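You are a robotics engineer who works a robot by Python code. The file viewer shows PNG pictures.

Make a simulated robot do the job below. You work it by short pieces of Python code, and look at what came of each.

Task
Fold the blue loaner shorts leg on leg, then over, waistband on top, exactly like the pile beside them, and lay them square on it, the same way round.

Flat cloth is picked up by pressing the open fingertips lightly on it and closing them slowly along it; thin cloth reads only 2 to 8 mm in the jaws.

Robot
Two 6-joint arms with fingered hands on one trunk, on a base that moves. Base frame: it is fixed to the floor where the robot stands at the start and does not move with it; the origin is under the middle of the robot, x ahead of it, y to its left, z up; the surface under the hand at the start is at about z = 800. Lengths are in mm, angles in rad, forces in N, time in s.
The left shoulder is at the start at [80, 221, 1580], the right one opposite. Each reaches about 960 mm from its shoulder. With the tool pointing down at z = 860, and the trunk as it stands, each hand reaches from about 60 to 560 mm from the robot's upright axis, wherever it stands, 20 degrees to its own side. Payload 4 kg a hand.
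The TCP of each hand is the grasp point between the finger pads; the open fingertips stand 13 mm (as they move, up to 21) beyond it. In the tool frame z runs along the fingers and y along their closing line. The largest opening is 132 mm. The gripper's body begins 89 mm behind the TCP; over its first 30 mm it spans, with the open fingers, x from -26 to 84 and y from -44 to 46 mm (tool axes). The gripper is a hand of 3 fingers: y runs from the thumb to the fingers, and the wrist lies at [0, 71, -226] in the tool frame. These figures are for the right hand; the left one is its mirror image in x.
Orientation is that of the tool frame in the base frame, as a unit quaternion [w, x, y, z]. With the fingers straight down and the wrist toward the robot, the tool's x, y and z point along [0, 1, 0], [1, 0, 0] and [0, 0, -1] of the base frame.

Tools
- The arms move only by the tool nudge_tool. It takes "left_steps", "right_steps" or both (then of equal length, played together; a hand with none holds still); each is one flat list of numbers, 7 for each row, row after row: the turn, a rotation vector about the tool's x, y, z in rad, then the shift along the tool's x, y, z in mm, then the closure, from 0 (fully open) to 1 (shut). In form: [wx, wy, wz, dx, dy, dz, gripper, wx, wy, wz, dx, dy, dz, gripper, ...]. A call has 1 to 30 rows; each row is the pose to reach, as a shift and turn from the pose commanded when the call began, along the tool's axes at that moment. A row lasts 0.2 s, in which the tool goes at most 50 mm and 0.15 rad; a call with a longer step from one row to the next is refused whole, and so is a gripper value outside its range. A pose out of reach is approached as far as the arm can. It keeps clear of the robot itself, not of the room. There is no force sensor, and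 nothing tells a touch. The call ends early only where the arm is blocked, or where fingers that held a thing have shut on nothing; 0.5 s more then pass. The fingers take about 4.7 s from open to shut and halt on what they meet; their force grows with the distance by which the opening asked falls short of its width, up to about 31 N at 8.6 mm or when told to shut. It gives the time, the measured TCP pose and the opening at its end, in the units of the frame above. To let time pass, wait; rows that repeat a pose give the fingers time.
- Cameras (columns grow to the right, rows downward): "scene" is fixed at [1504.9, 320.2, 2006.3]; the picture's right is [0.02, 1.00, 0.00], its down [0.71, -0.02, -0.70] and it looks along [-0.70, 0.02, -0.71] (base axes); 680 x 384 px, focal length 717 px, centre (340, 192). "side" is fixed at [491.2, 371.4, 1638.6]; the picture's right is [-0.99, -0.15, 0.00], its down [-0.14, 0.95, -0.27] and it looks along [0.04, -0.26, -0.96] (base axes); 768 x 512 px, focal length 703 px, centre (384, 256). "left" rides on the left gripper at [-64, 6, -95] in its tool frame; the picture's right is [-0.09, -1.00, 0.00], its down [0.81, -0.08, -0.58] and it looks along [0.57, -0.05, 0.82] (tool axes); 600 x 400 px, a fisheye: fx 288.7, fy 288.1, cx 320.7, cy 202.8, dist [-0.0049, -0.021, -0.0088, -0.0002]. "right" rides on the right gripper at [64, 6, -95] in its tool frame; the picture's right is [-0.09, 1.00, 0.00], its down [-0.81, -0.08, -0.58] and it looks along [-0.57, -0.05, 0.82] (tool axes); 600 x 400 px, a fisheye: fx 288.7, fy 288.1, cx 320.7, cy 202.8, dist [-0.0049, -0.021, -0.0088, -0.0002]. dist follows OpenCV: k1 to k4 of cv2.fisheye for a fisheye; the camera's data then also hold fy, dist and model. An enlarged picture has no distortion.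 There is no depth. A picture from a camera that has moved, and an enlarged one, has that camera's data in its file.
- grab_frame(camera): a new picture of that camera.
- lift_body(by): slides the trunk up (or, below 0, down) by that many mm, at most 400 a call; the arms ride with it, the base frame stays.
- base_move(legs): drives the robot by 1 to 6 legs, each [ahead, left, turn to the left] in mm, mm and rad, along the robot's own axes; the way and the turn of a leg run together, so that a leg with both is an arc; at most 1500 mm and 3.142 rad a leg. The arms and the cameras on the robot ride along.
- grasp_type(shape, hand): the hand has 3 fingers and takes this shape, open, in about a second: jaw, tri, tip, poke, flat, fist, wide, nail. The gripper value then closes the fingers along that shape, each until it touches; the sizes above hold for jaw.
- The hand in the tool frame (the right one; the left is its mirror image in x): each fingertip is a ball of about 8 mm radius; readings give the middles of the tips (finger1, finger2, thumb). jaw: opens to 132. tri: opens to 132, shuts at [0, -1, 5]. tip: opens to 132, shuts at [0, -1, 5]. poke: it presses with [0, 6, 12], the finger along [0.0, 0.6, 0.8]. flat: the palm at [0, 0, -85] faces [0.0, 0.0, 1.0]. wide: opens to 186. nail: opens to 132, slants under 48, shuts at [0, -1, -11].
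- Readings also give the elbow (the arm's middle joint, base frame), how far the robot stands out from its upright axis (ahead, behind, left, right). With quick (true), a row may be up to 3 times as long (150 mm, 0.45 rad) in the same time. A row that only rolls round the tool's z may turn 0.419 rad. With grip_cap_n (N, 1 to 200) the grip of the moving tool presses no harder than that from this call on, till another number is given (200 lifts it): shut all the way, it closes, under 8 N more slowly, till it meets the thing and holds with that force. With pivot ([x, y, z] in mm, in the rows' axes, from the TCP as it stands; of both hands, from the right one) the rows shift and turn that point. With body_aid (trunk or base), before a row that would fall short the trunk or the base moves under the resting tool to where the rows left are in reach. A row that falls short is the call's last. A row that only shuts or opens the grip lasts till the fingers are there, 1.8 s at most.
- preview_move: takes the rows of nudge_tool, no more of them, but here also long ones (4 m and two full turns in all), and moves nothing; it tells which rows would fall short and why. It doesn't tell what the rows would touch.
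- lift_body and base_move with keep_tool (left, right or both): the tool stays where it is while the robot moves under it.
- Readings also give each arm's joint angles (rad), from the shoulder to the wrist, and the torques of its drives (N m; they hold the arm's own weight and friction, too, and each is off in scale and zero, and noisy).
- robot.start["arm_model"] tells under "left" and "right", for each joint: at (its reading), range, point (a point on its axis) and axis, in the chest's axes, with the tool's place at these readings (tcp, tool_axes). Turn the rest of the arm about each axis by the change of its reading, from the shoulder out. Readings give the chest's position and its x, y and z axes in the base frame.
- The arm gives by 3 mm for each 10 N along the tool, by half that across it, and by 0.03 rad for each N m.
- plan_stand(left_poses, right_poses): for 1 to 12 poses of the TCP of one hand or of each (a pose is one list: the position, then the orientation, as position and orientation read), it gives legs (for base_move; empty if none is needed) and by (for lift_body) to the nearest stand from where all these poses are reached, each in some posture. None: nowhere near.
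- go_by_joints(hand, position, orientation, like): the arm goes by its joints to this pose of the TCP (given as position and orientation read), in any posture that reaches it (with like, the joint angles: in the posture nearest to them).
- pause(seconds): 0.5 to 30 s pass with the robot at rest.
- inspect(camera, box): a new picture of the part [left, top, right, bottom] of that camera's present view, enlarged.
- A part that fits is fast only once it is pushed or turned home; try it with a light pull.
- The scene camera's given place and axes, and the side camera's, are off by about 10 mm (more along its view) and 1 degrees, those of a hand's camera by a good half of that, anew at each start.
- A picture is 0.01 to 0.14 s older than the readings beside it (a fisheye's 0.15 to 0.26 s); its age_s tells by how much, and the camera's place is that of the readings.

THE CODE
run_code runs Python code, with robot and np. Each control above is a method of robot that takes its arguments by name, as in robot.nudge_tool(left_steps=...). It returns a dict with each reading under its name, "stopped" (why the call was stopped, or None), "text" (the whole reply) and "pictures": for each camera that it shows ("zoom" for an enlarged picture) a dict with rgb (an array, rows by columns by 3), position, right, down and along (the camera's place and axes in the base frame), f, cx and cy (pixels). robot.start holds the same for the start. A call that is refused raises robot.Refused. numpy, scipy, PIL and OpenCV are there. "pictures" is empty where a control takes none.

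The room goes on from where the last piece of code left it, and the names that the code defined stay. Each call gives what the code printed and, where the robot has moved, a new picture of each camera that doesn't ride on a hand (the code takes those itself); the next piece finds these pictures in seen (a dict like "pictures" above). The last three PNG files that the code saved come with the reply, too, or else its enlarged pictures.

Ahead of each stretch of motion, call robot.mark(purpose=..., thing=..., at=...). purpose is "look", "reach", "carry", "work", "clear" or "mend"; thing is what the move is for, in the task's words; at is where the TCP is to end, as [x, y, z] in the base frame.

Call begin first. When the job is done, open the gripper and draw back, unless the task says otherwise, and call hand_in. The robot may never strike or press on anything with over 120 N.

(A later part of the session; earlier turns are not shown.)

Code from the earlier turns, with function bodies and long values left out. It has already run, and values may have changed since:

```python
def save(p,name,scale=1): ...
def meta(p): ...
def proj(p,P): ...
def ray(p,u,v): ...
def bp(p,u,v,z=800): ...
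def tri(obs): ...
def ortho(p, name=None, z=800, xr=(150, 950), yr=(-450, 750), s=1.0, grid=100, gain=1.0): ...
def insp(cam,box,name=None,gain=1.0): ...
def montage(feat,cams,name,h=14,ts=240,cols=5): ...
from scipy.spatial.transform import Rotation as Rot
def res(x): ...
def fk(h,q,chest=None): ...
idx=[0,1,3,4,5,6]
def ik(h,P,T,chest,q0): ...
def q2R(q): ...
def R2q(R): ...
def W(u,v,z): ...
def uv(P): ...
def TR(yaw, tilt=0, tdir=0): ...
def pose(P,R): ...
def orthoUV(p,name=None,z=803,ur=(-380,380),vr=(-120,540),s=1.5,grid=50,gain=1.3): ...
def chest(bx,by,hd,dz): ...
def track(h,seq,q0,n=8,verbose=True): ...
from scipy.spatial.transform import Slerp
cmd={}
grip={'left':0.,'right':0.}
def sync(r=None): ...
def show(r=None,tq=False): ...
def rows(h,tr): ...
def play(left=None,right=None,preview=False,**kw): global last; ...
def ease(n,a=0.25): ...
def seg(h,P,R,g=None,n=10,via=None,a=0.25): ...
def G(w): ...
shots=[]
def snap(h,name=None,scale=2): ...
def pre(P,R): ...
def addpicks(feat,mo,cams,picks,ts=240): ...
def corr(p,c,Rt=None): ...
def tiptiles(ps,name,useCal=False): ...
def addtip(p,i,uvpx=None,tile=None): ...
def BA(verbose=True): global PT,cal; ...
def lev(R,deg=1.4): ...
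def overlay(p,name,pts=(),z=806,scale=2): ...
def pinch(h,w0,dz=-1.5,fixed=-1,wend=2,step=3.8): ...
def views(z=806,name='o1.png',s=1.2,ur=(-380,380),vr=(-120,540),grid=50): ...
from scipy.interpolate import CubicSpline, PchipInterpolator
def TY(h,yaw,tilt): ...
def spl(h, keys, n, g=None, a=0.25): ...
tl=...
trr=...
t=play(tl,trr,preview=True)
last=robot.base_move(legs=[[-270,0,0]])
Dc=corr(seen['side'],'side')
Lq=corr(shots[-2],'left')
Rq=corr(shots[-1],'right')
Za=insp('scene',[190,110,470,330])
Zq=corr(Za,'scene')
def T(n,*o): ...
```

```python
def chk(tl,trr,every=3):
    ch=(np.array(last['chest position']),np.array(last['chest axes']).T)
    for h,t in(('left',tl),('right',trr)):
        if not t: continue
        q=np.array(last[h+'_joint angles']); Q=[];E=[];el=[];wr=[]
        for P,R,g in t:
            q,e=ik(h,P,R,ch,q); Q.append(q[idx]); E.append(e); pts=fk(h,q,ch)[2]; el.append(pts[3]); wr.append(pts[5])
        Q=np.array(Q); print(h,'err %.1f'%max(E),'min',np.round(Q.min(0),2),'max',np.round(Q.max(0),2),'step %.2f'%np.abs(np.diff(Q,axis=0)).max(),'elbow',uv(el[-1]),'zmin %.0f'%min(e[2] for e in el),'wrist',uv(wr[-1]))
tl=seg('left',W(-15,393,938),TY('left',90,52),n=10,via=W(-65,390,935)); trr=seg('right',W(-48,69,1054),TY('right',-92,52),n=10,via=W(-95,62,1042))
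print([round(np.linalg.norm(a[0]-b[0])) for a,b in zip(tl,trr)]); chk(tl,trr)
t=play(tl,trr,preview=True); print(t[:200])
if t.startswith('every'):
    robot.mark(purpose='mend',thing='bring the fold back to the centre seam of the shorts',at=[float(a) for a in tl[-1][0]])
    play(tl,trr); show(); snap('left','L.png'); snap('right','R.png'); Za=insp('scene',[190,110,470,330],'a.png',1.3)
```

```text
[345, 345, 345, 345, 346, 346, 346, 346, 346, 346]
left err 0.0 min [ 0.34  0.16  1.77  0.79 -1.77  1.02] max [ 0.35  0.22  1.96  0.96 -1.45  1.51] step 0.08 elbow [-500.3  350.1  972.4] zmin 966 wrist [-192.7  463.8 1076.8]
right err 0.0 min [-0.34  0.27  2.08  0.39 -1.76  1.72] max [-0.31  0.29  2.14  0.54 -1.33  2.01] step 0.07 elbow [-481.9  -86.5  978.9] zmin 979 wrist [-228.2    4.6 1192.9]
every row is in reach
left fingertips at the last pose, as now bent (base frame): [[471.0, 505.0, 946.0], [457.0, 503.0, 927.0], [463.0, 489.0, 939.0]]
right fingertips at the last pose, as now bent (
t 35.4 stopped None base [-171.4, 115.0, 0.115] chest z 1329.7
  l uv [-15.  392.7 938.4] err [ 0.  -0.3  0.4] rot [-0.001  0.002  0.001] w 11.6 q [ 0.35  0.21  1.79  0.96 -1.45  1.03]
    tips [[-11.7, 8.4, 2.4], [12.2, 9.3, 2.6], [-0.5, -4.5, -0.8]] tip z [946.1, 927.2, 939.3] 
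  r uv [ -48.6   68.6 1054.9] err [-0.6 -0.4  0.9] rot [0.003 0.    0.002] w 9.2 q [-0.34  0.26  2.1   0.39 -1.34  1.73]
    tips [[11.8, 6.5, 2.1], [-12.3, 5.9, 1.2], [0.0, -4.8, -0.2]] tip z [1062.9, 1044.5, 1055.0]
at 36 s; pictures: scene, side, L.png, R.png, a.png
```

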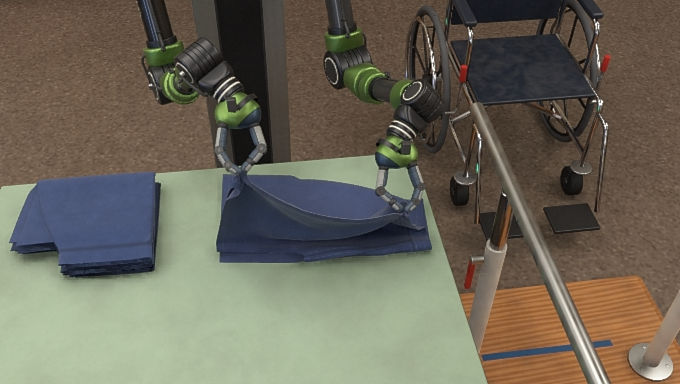

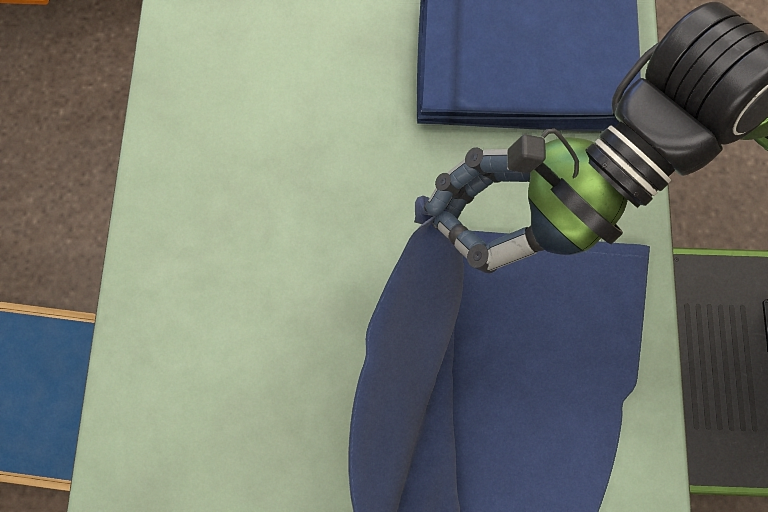

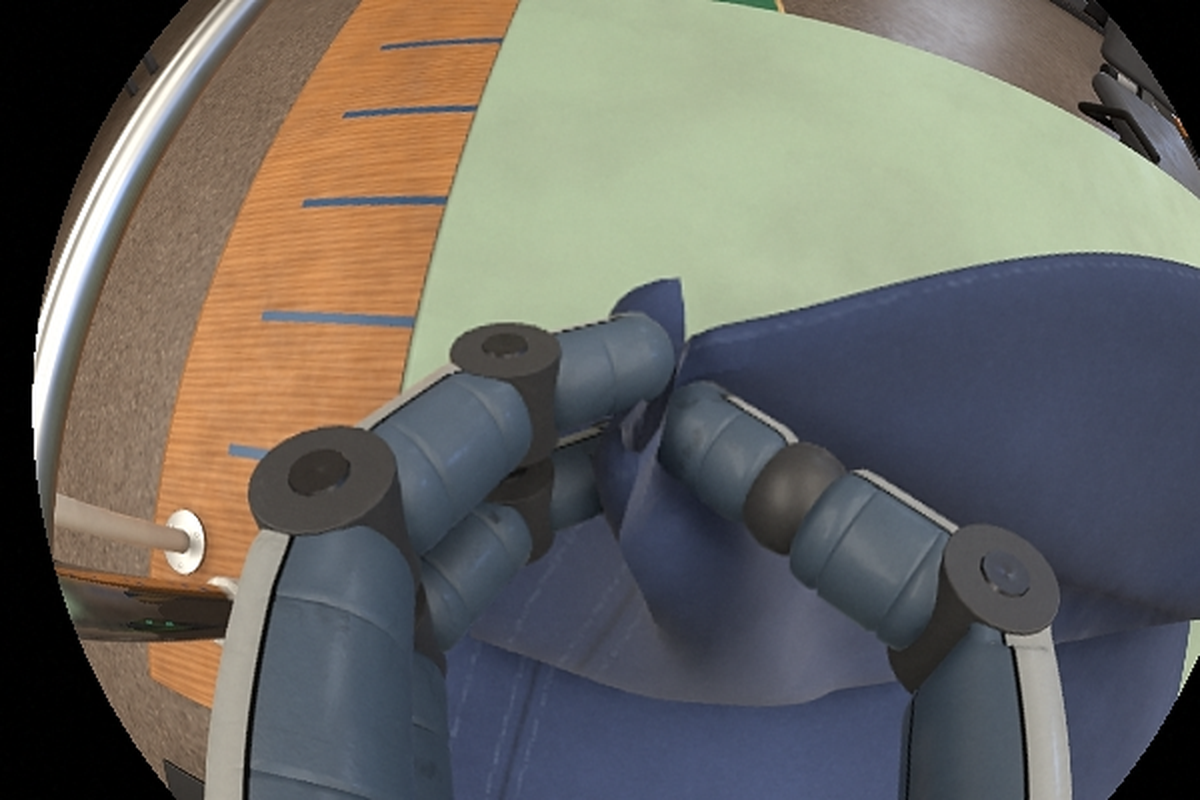

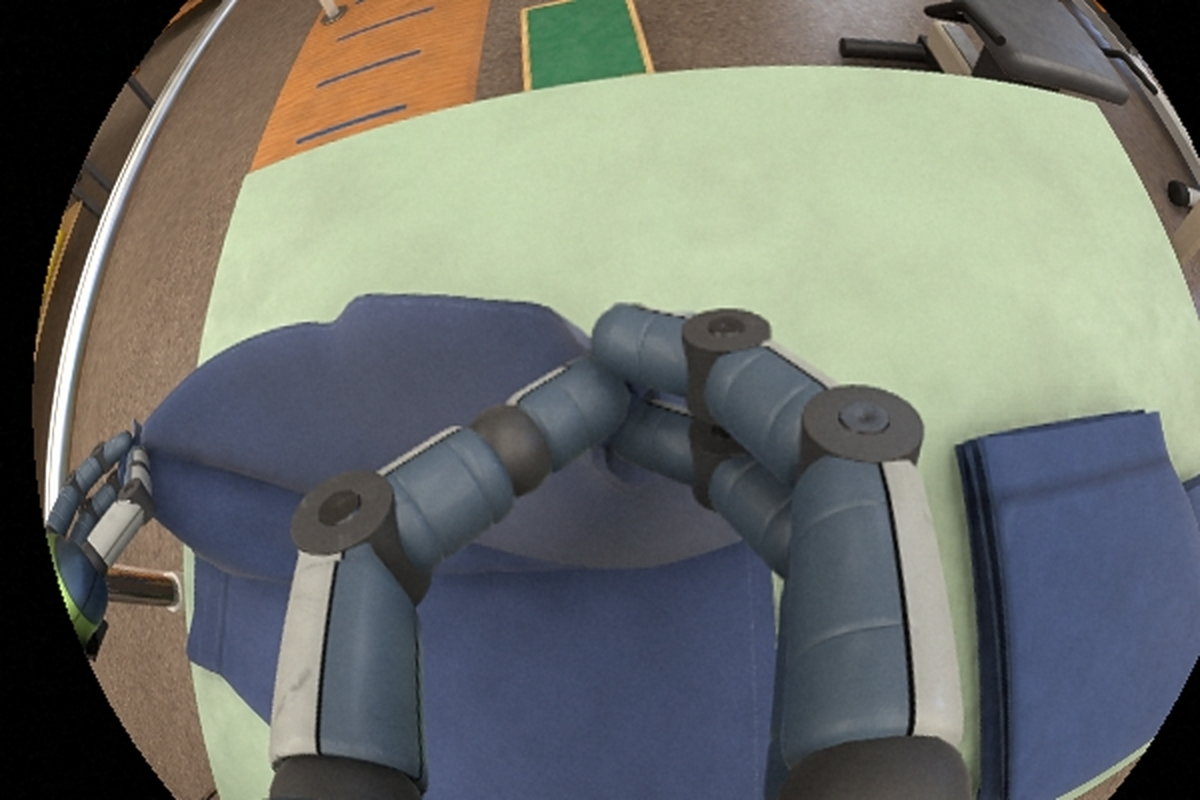

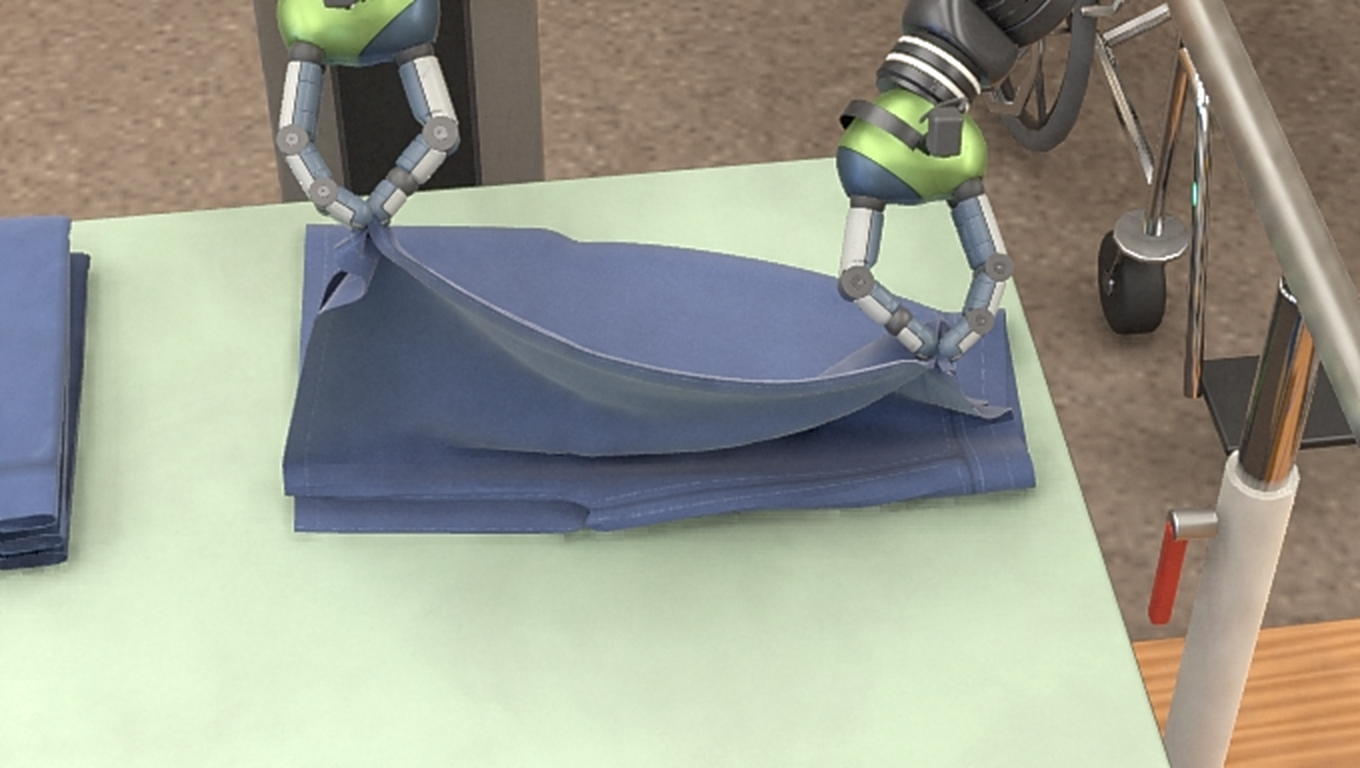

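```python
Zq=corr(Za,'scene'); Lq=corr(shots[-2],'left'); Rq=corr(shots[-1],'right'); Dc=corr(seen['side'],'side')
for n,u,v,z in[('fold waist',1034,487,812),('WC back',965,456,818),('B',286,494,813),('A',295,530,806),('E',590,525,809),('G',1004,310,809)]: print(n,uv(bp(Zq,u/2,v/2,z)))
Zb=insp('scene',[370,180,450,270],'a.png',1.5); Zc=insp('scene',[205,160,320,275],'b.png',1.5)
```

```text
fold waist [ -6.6 465.7 812. ]
WC back [-32.9 426.1 818. ]
B [-60.8  -4.2 813. ]
A [-36.4   0.2 806. ]
E [-14.2 183.1 809. ]
G [-167.8  483.   809. ]
at 36 s; pictures: a.png, b.png
```

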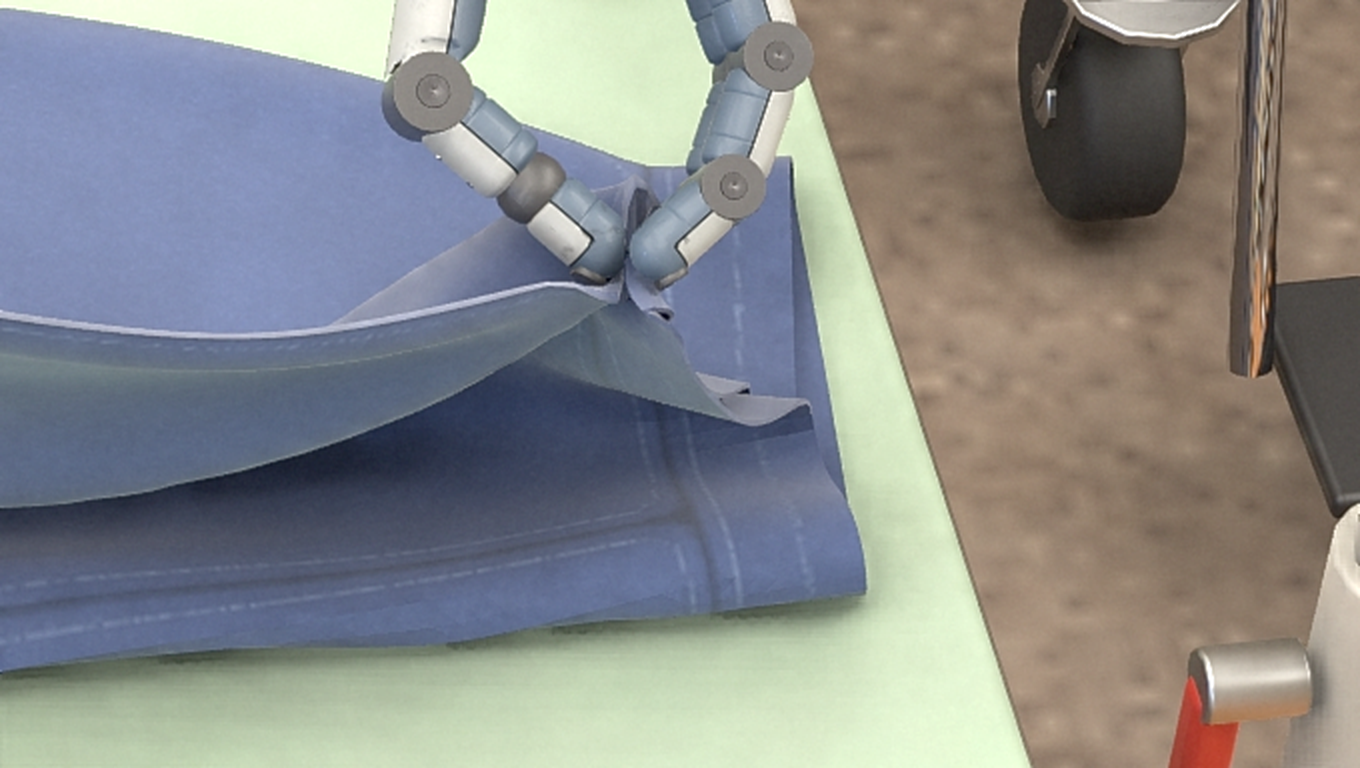

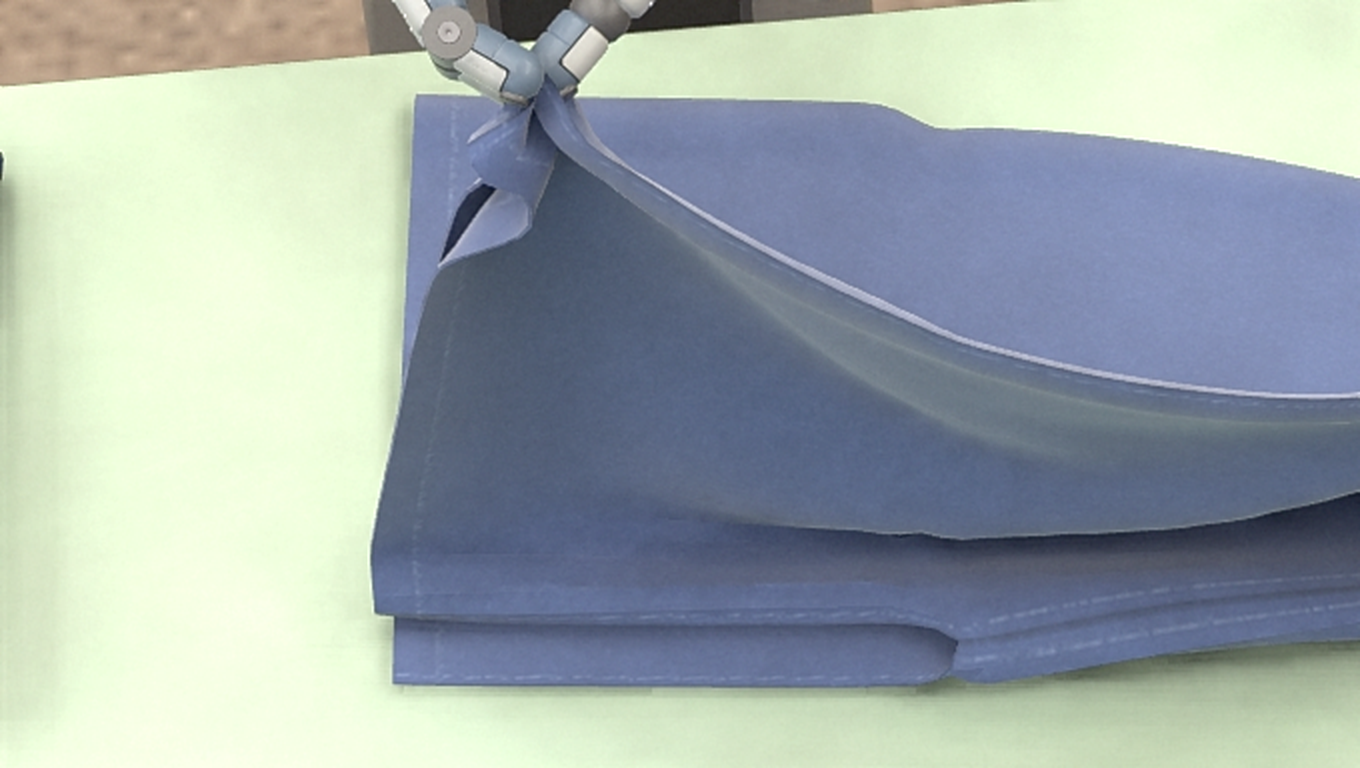

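```python
tl=seg('left',W(48,395,968),TY('left',88,58),n=7); trr=seg('right',W(5,71,1080),TY('right',-93,58),n=7)
print([round(np.linalg.norm(a[0]-b[0])) for a,b in zip(tl,trr)]); chk(tl,trr)
play(tl,trr); show(); snap('left'); snap('right'); Za=insp('scene',[190,110,470,330],'a.png',1.3); Zb=insp('scene',[330,190,450,290],'b.png',1.5); Zc=insp('scene',[205,175,330,290],'c.png',1.5)
```

```text
[346, 346, 346, 346, 346, 346, 345]
left err 0.0 min [ 0.33  0.23  1.6   0.96 -1.44  0.92] max [ 0.35  0.36  1.76  1.02 -1.38  1.02] step 0.03 elbow [-453.3  363.9  993. ] zmin 974 wrist [-140.7  472.4 1087.5]
right err 0.0 min [-0.34  0.28  1.96  0.39 -1.33  1.65] max [-0.33  0.37  2.07  0.39 -1.23  1.72] step 0.02 elbow [-450.8  -78.4  993.5] zmin 980 wrist [-189.8   10.4 1199.6]
t 37.9 stopped None base [-171.4, 115.0, 0.115] chest z 1329.7
  l uv [ 47.2 394.8 968.1] err [-0.8 -0.3  0.1] rot [ 0.001  0.001 -0.003] w 11.6 q [ 0.33  0.35  1.62  1.01 -1.39  0.92]
    tips [[-11.7, 8.4, 2.4], [12.2, 9.3, 2.6], [-0.5, -4.5, -0.8]] tip z [976.8, 956.4, 968.9] 
  r uv [   4.2   71.  1079.8] err [-0.8 -0.1 -0.2] rot [ 0.002 -0.001  0.004] w 9.2 q [-0.32  0.35  1.98  0.39 -1.23  1.65]
    tips [[11.8, 6.5, 2.1], [-12.3, 5.9, 1.2], [0.8, -3.6, -1.7]] tip z [1088.7, 1068.7, 1081.4]
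at 39 s; pictures: scene, side, a.png, b.png, c.png
```

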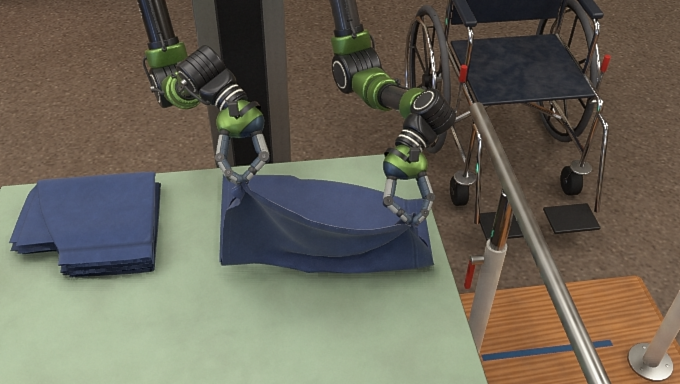

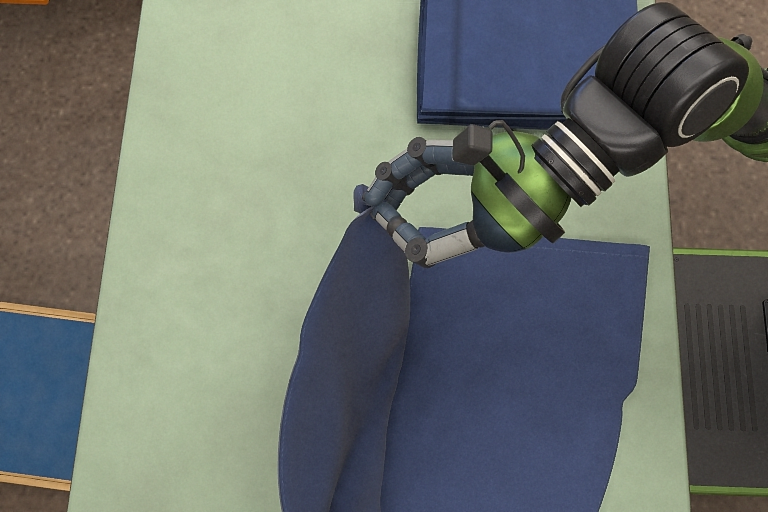

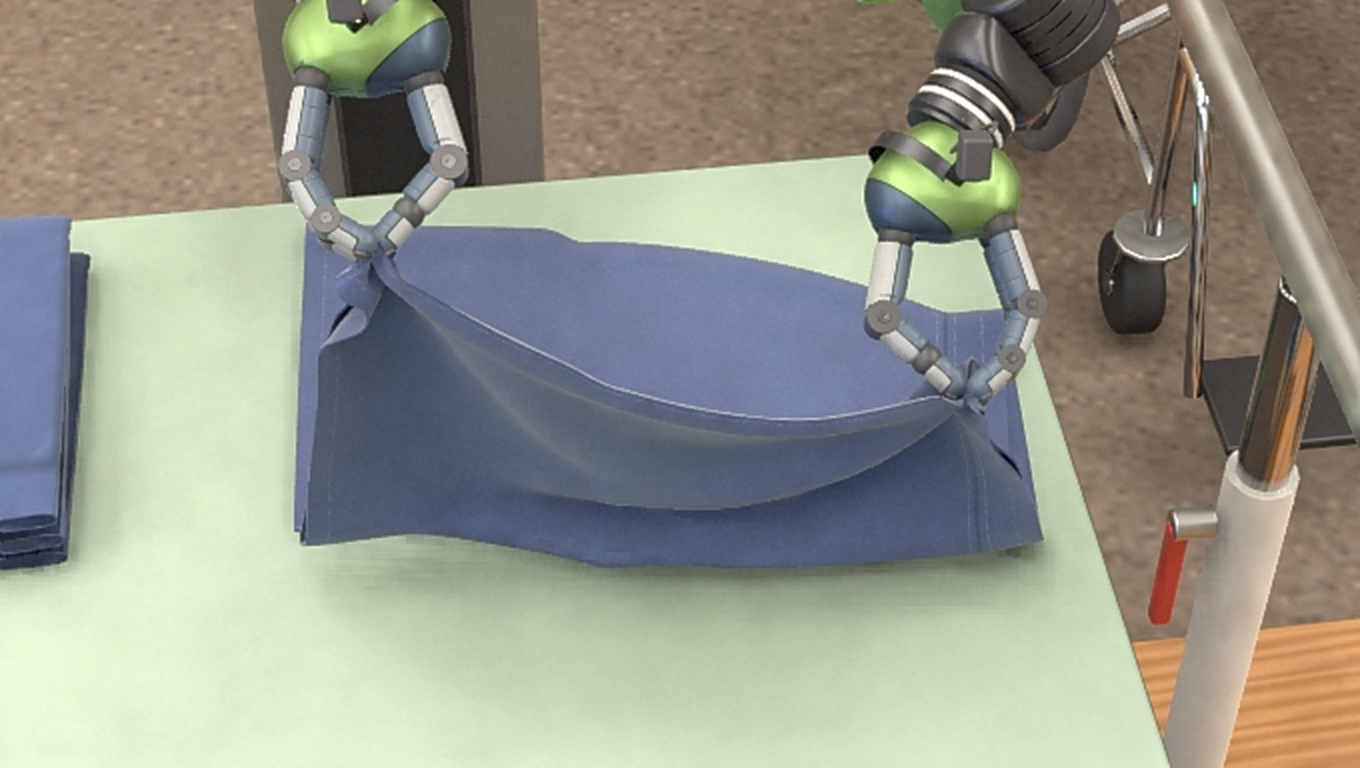

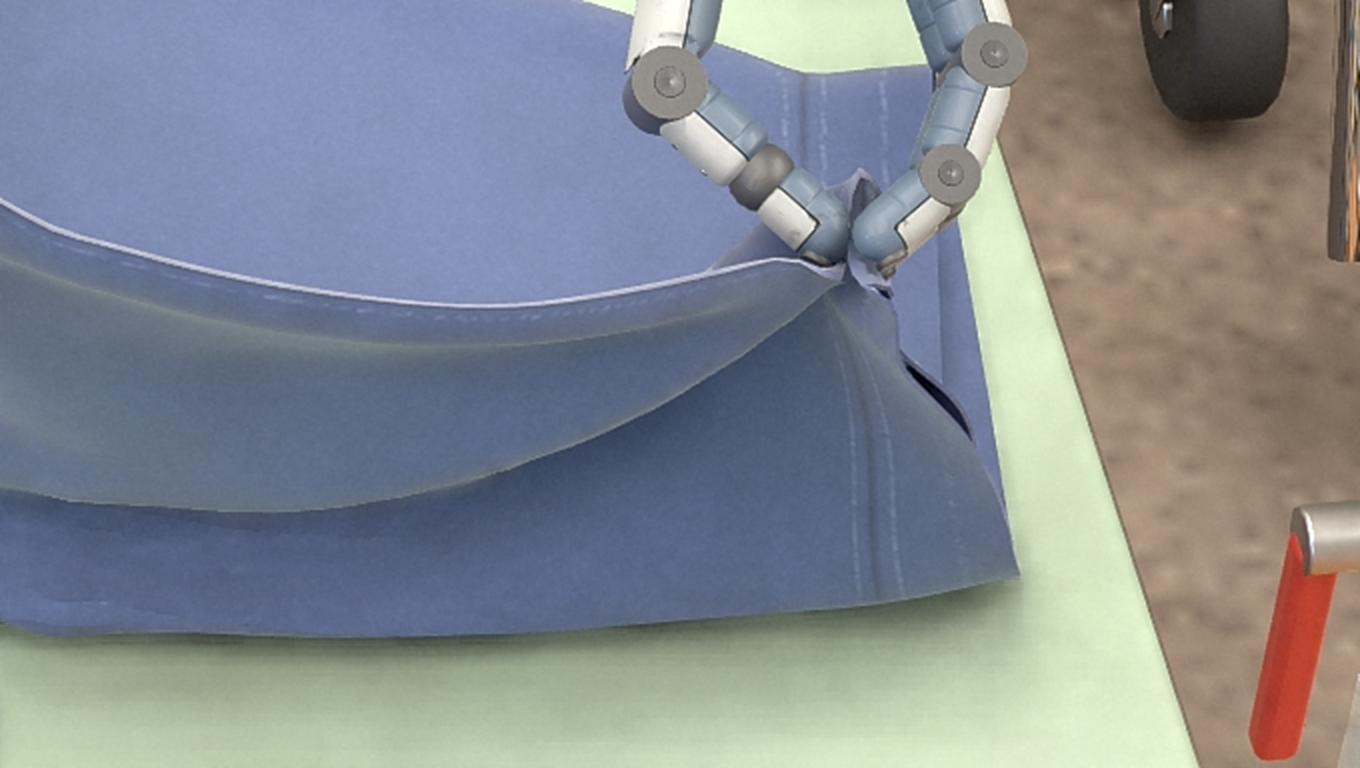

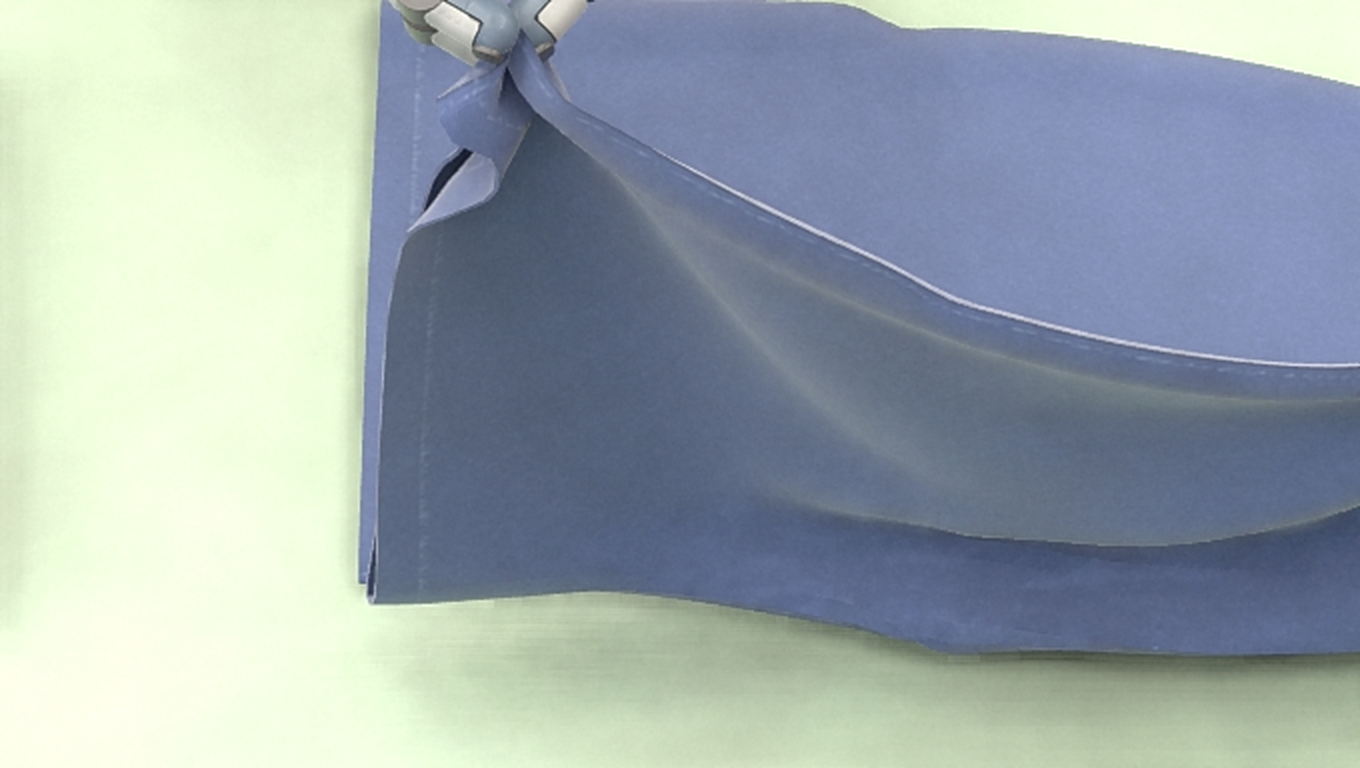

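```python
kl=[(0.33,W(5,396,961),TY('left',86,60)),(0.66,W(-35,398,941),TY('left',84,62)),(1,W(-70,399,911),TY('left',82,64))]
kr=[(0.33,W(-42,72,1072),TY('right',-94,60)),(0.66,W(-88,72,1033),TY('right',-95,62)),(1,W(-140,72,980),TY('right',-96,64))]
tl=spl('left',kl,10); trr=spl('right',kr,10)
print([round(np.linalg.norm(a[0]-b[0])) for a,b in zip(tl,trr)]); chk(tl,trr)
robot.mark(purpose='work',thing='fold the blue loaner shorts leg on leg',at=[float(a) for a in W(-280,74,840)])
play(tl,trr); show(); snap('left','L.png'); snap('right','R.png'); Za=insp('scene',[190,110,470,330],'a.png',1.3)
```

```text
[345, 345, 346, 346, 345, 343, 342, 342, 341, 341]
left err 0.0 min [ 0.34  0.05  1.61  1.02 -1.49  0.62] max [ 0.49  0.35  1.78  1.19 -1.38  0.91] step 0.05 elbow [-560.6  336.4  957.6] zmin 958 wrist [-260.9  497.3 1009.8]
right err 0.0 min [-0.53 -0.14  1.97  0.14 -1.23  1.65] max [-0.33  0.36  2.2   0.38 -0.83  1.74] step 0.09 elbow [-624.5 -140.9  953.3] zmin 953 wrist [-349.1   22.9 1078.9]
t 41.7 stopped None base [-171.3, 115.0, 0.115] chest z 1329.7
  l uv [-70.3 398.5 911.3] err [-0.2 -0.5  0.3] rot [-0.001  0.002 -0.001] w 11.6 q [ 0.49  0.04  1.8   1.19 -1.49  0.62]
    tips [[-11.7, 8.4, 2.4], [12.2, 9.3, 2.6], [-0.5, -4.5, -0.8]] tip z [920.7, 899.2, 912.1] 
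  r uv [-140.3   71.6  980.6] err [-0.3 -0.4  0.6] rot [-0.001 -0.002 -0.001] w 9.2 q [-0.54 -0.15  2.21  0.13 -0.83  1.75]
    tips [[11.8, 6.5, 2.1], [-12.3, 5.9, 1.2], [0.8, -3.6, -1.7]] tip z [990.3, 969.0, 982.1]
at 42 s; pictures: scene, side, L.png, R.png, a.png
```

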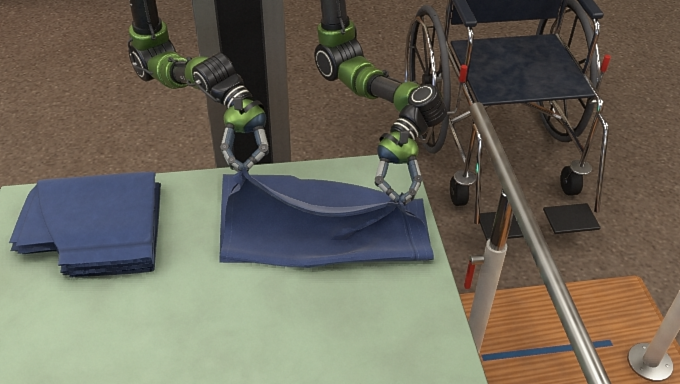

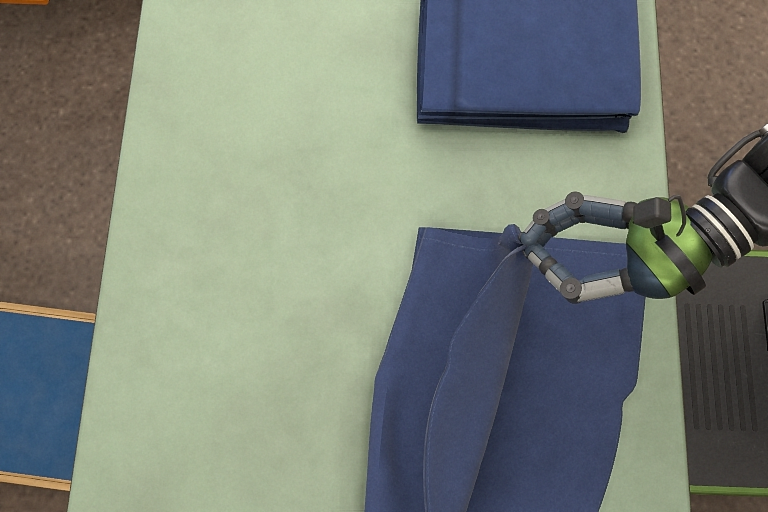

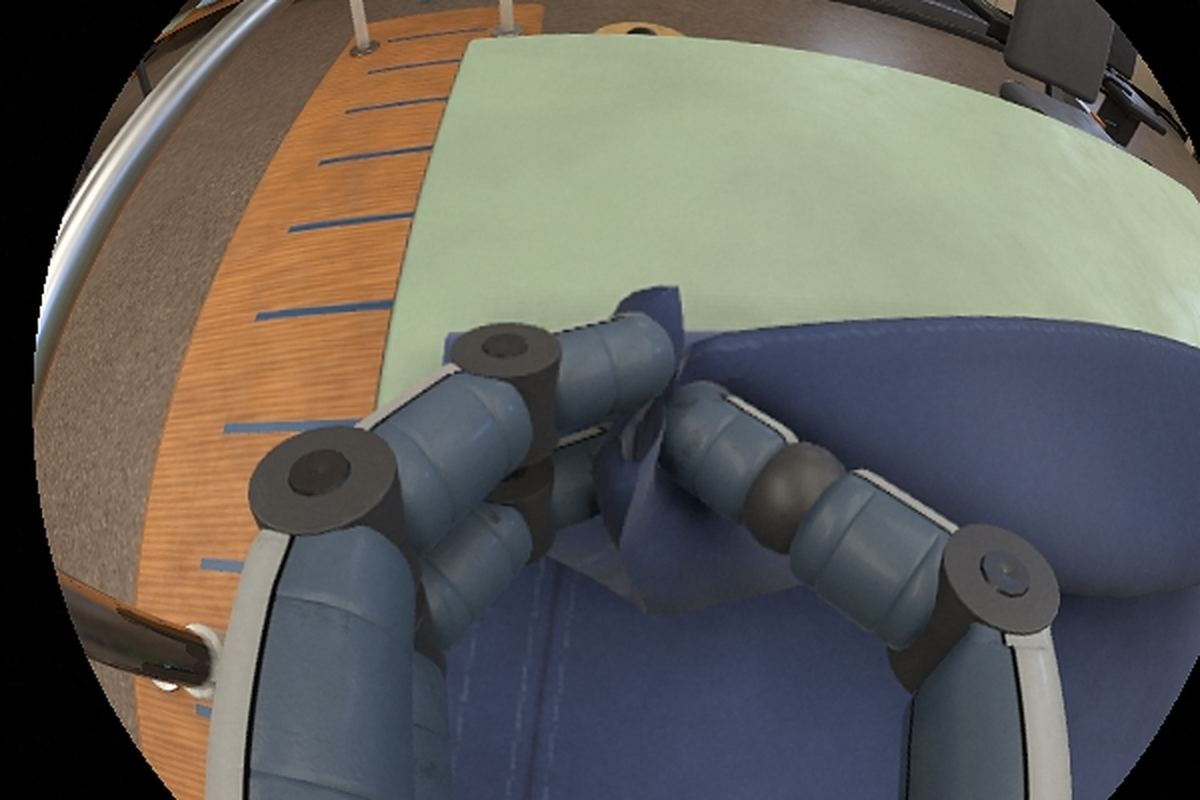

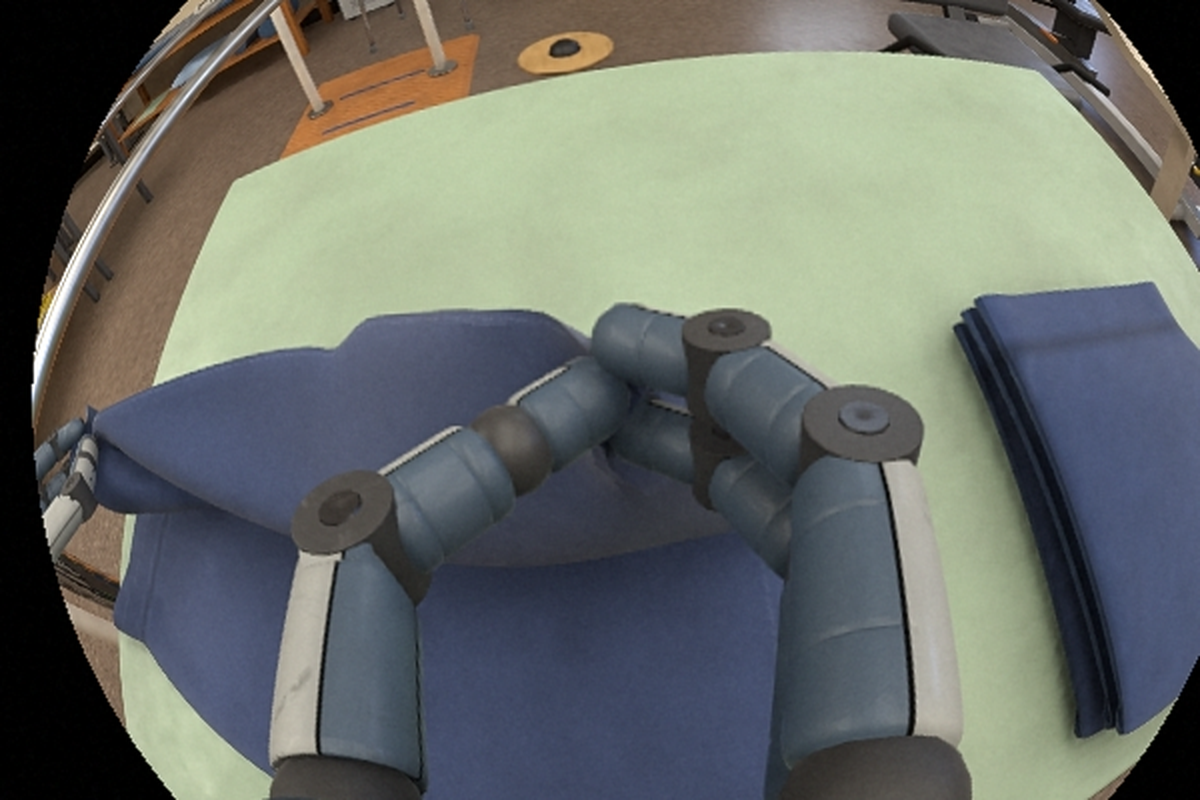

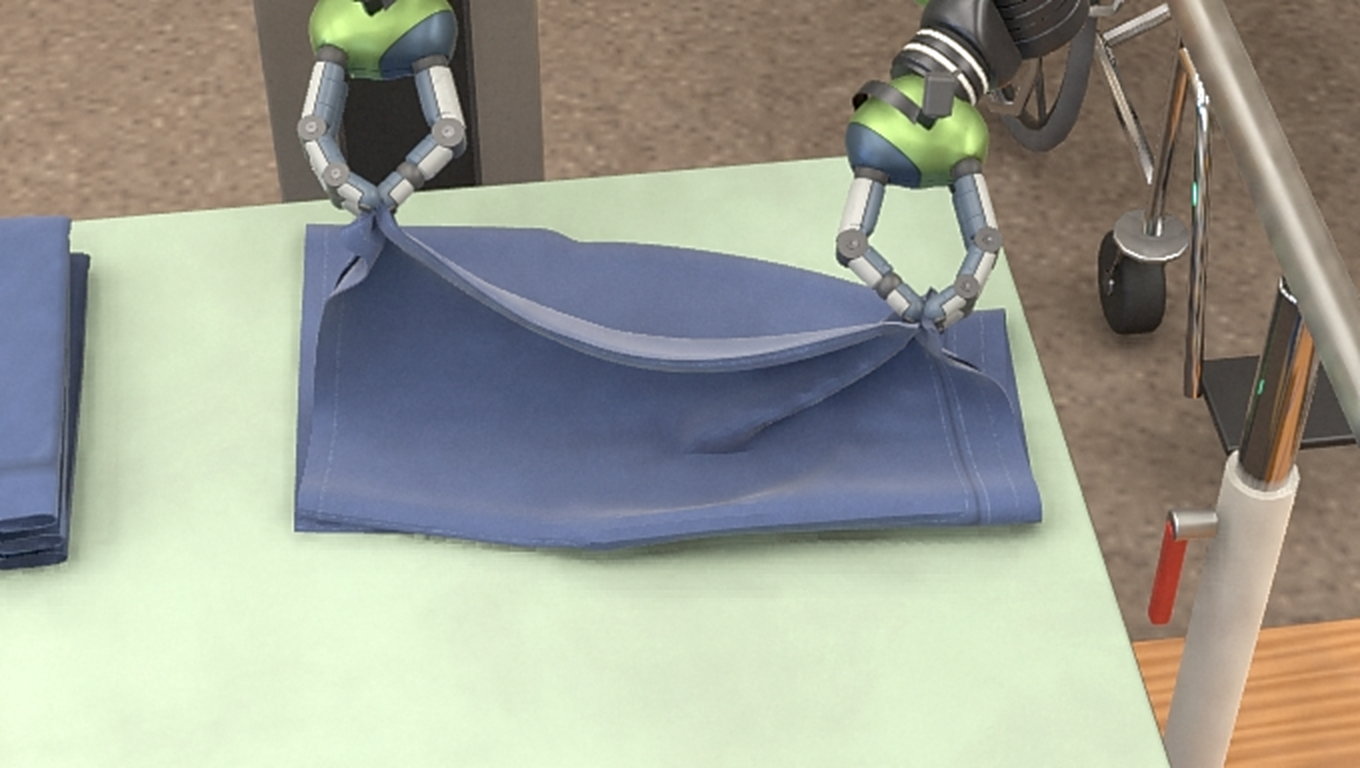

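```python
for tR in (64,72,78):
    tl=spl('left',[(0.5,W(-106,399,876),TY('left',80,71)),(1,W(-142,399,844),TY('left',78,77))],10)
    trr=spl('right',[(0.5,W(-208,74,912),TY('right',-97,(64+tR)/2)),(1,W(-278,75,843),TY('right',-98,tR))],10)
    print(tR,[round(np.linalg.norm(a[0]-b[0])) for a,b in zip(tl,trr)]); chk(tl,trr); print(play(tl,trr,preview=True)[:400])
```

```text
64 [341, 341, 341, 342, 343, 344, 346, 349, 351, 351]
left err 0.0 min [ 0.49 -0.1   1.61  1.2  -1.56  0.09] max [ 0.65  0.05  1.77  1.4  -1.49  0.6 ] step 0.07 elbow [-612.5  309.   953.1] zmin 953 wrist [-342.2  513.9  894.7]
right err 0.0 min [-0.93 -0.47  2.04 -0.72 -0.82  1.75] max [-0.54 -0.15  2.19  0.13 -0.47  2.65] step 0.20 elbow [-692.6 -241.7  977.9] zmin 954 wrist [-488.7   33.2  941.8]
every row is in reach
left fingertips at the last pose, as now bent (base frame): [[342.0, 494.0, 855.0], [337.0, 495.0, 832.0], [334.0, 481.0, 844.0]]
right fingertips at the last pose, as now bent (base frame): [[246.0, 142.0, 853.0], [236.0, 142.0, 831.0], [239.0, 152.0, 843.0]]
72 [341, 341, 341, 342, 343, 344, 346, 349, 351, 351]
left err 0.0 min [ 0.49 -0.1   1.61  1.2  -1.56  0.09] max [ 0.65  0.05  1.77  1.4  -1.49  0.6 ] step 0.07 elbow [-612.5  309.   953.1] zmin 953 wrist [-342.2  513.9  894.7]
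right err 0.3 min [-0.98 -0.47  1.96 -1.16 -0.82  1.75] max [-0.54 -0.15  2.19  0.13 -0.4   3.  ] step 0.30 elbow [-687.5 -246.4  978.3] zmin 954 wrist [-500.2   34.8  912.9]
every row is in reach
left fingertips at the last pose, as now bent (base frame): [[342.0, 494.0, 855.0], [337.0, 495.0, 832.0], [334.0, 481.0, 844.0]]
right fingertips at the last pose, as now bent (base frame): [[245.0, 142.0, 854.0], [238.0, 142.0, 831.0], [239.0, 152.0, 843.0]]
78 [341, 341, 341, 342, 343, 344, 346, 349, 351, 351]
left err 0.0 min [ 0.49 -0.1   1.61  1.2  -1.56  0.09] max [ 0.65  0.05  1.77  1.4  -1.49  0.6 ] step 0.07 elbow [-612.5  309.   953.1] zmin 953 wrist [-342.2  513.9  894.7]
right err 19.1 min [-0.97 -0.47  1.95 -1.24 -0.81  1.75] max [-0.54 -0.15  2.19  0.13 -0.34  3.  ] step 0.37 elbow [-688.4 -244.4  977.9] zmin 954 wrist [-497.7   33.7  908.9]
right hand would fall short: row 9, 10 (row 9: joint 6 at its end (1 is at the shoulder); short by 18.0 mm and 0.035 rad; another posture of the arm reaches the last pose; with body_aid the robot looks for a place from which the rows are in reach)
left fingertips at the last pose, as now bent (base frame): [[342.0, 494.0, 855.0], [337.0, 495.0, 832.0], [334.0, 481.0, 844.0]]
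right fingertips at th
at 42 s; pictures: scene, side
```

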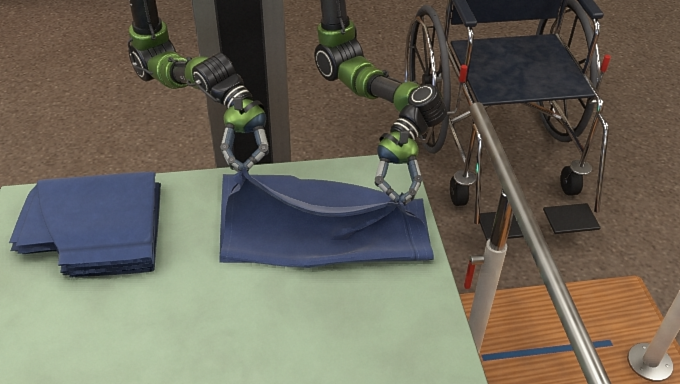

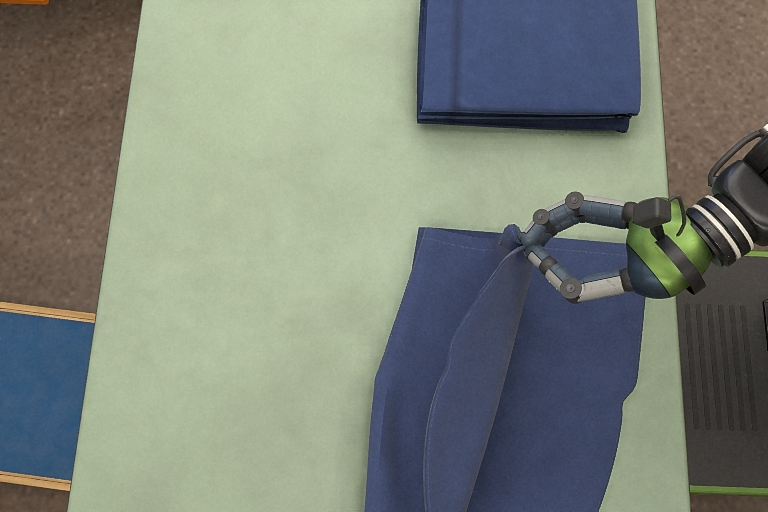

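```python
tl=spl('left',[(0.5,W(-106,399,876),TY('left',82,71)),(1,W(-142,398,844),TY('left',82,77))],10)
trr=spl('right',[(0.5,W(-208,75,912),TY('right',-91,68)),(1,W(-278,77,843),TY('right',-86,72))],10)
chk(tl,trr); t=play(tl,trr,preview=True); print(t[:100])
if t.startswith('every'):
    play(tl,trr); show(); snap('left','L.png'); snap('right','R.png'); Za=insp('scene',[190,110,470,330],'a.png',1.3)
```

```text
left err 0.0 min [ 0.49 -0.14  1.65  1.2  -1.48  0.1 ] max [ 0.62  0.05  1.77  1.4  -1.45  0.6 ] step 0.07 elbow [-624.7  300.2  953.4] zmin 953 wrist [-349.8  498.6  894.7]
right err 0.0 min [-0.78 -0.54  2.    0.07 -0.82  1.61] max [-0.54 -0.15  2.19  0.19 -0.13  1.74] step 0.10 elbow [-724.9 -245.6  988.1] zmin 954 wrist [-487.1   -8.5  912.7]
every row is in reach
left fingertips at the last pose, as now bent (base frame): [[342.0, 493.0, 85
t 44.7 stopped None base [-171.3, 115.0, 0.115] chest z 1329.7
  l uv [-142.4  397.7  844.5] err [-0.4 -0.4  0.5] rot [-0.001 -0.    -0.   ] w 11.6 q [ 0.63 -0.15  1.66  1.4  -1.47  0.11]
    tips [[-11.7, 8.4, 2.4], [12.2, 9.3, 2.6], [-0.5, -4.5, -0.8]] tip z [855.4, 832.0, 845.2] 
  r uv [-277.9   77.1  843.5] err [0.1 0.1 0.5] rot [-0.    -0.002 -0.001] w 9.2 q [-0.79 -0.55  2.   -0.02 -0.12  1.8 ]
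    tips [[11.8, 6.5, 2.1], [-12.3, 5.9, 1.2], [0.8, -3.6, -1.7]] tip z [854.1, 831.4, 844.8]
at 45 s; pictures: scene, side, L.png, R.png, a.png
```

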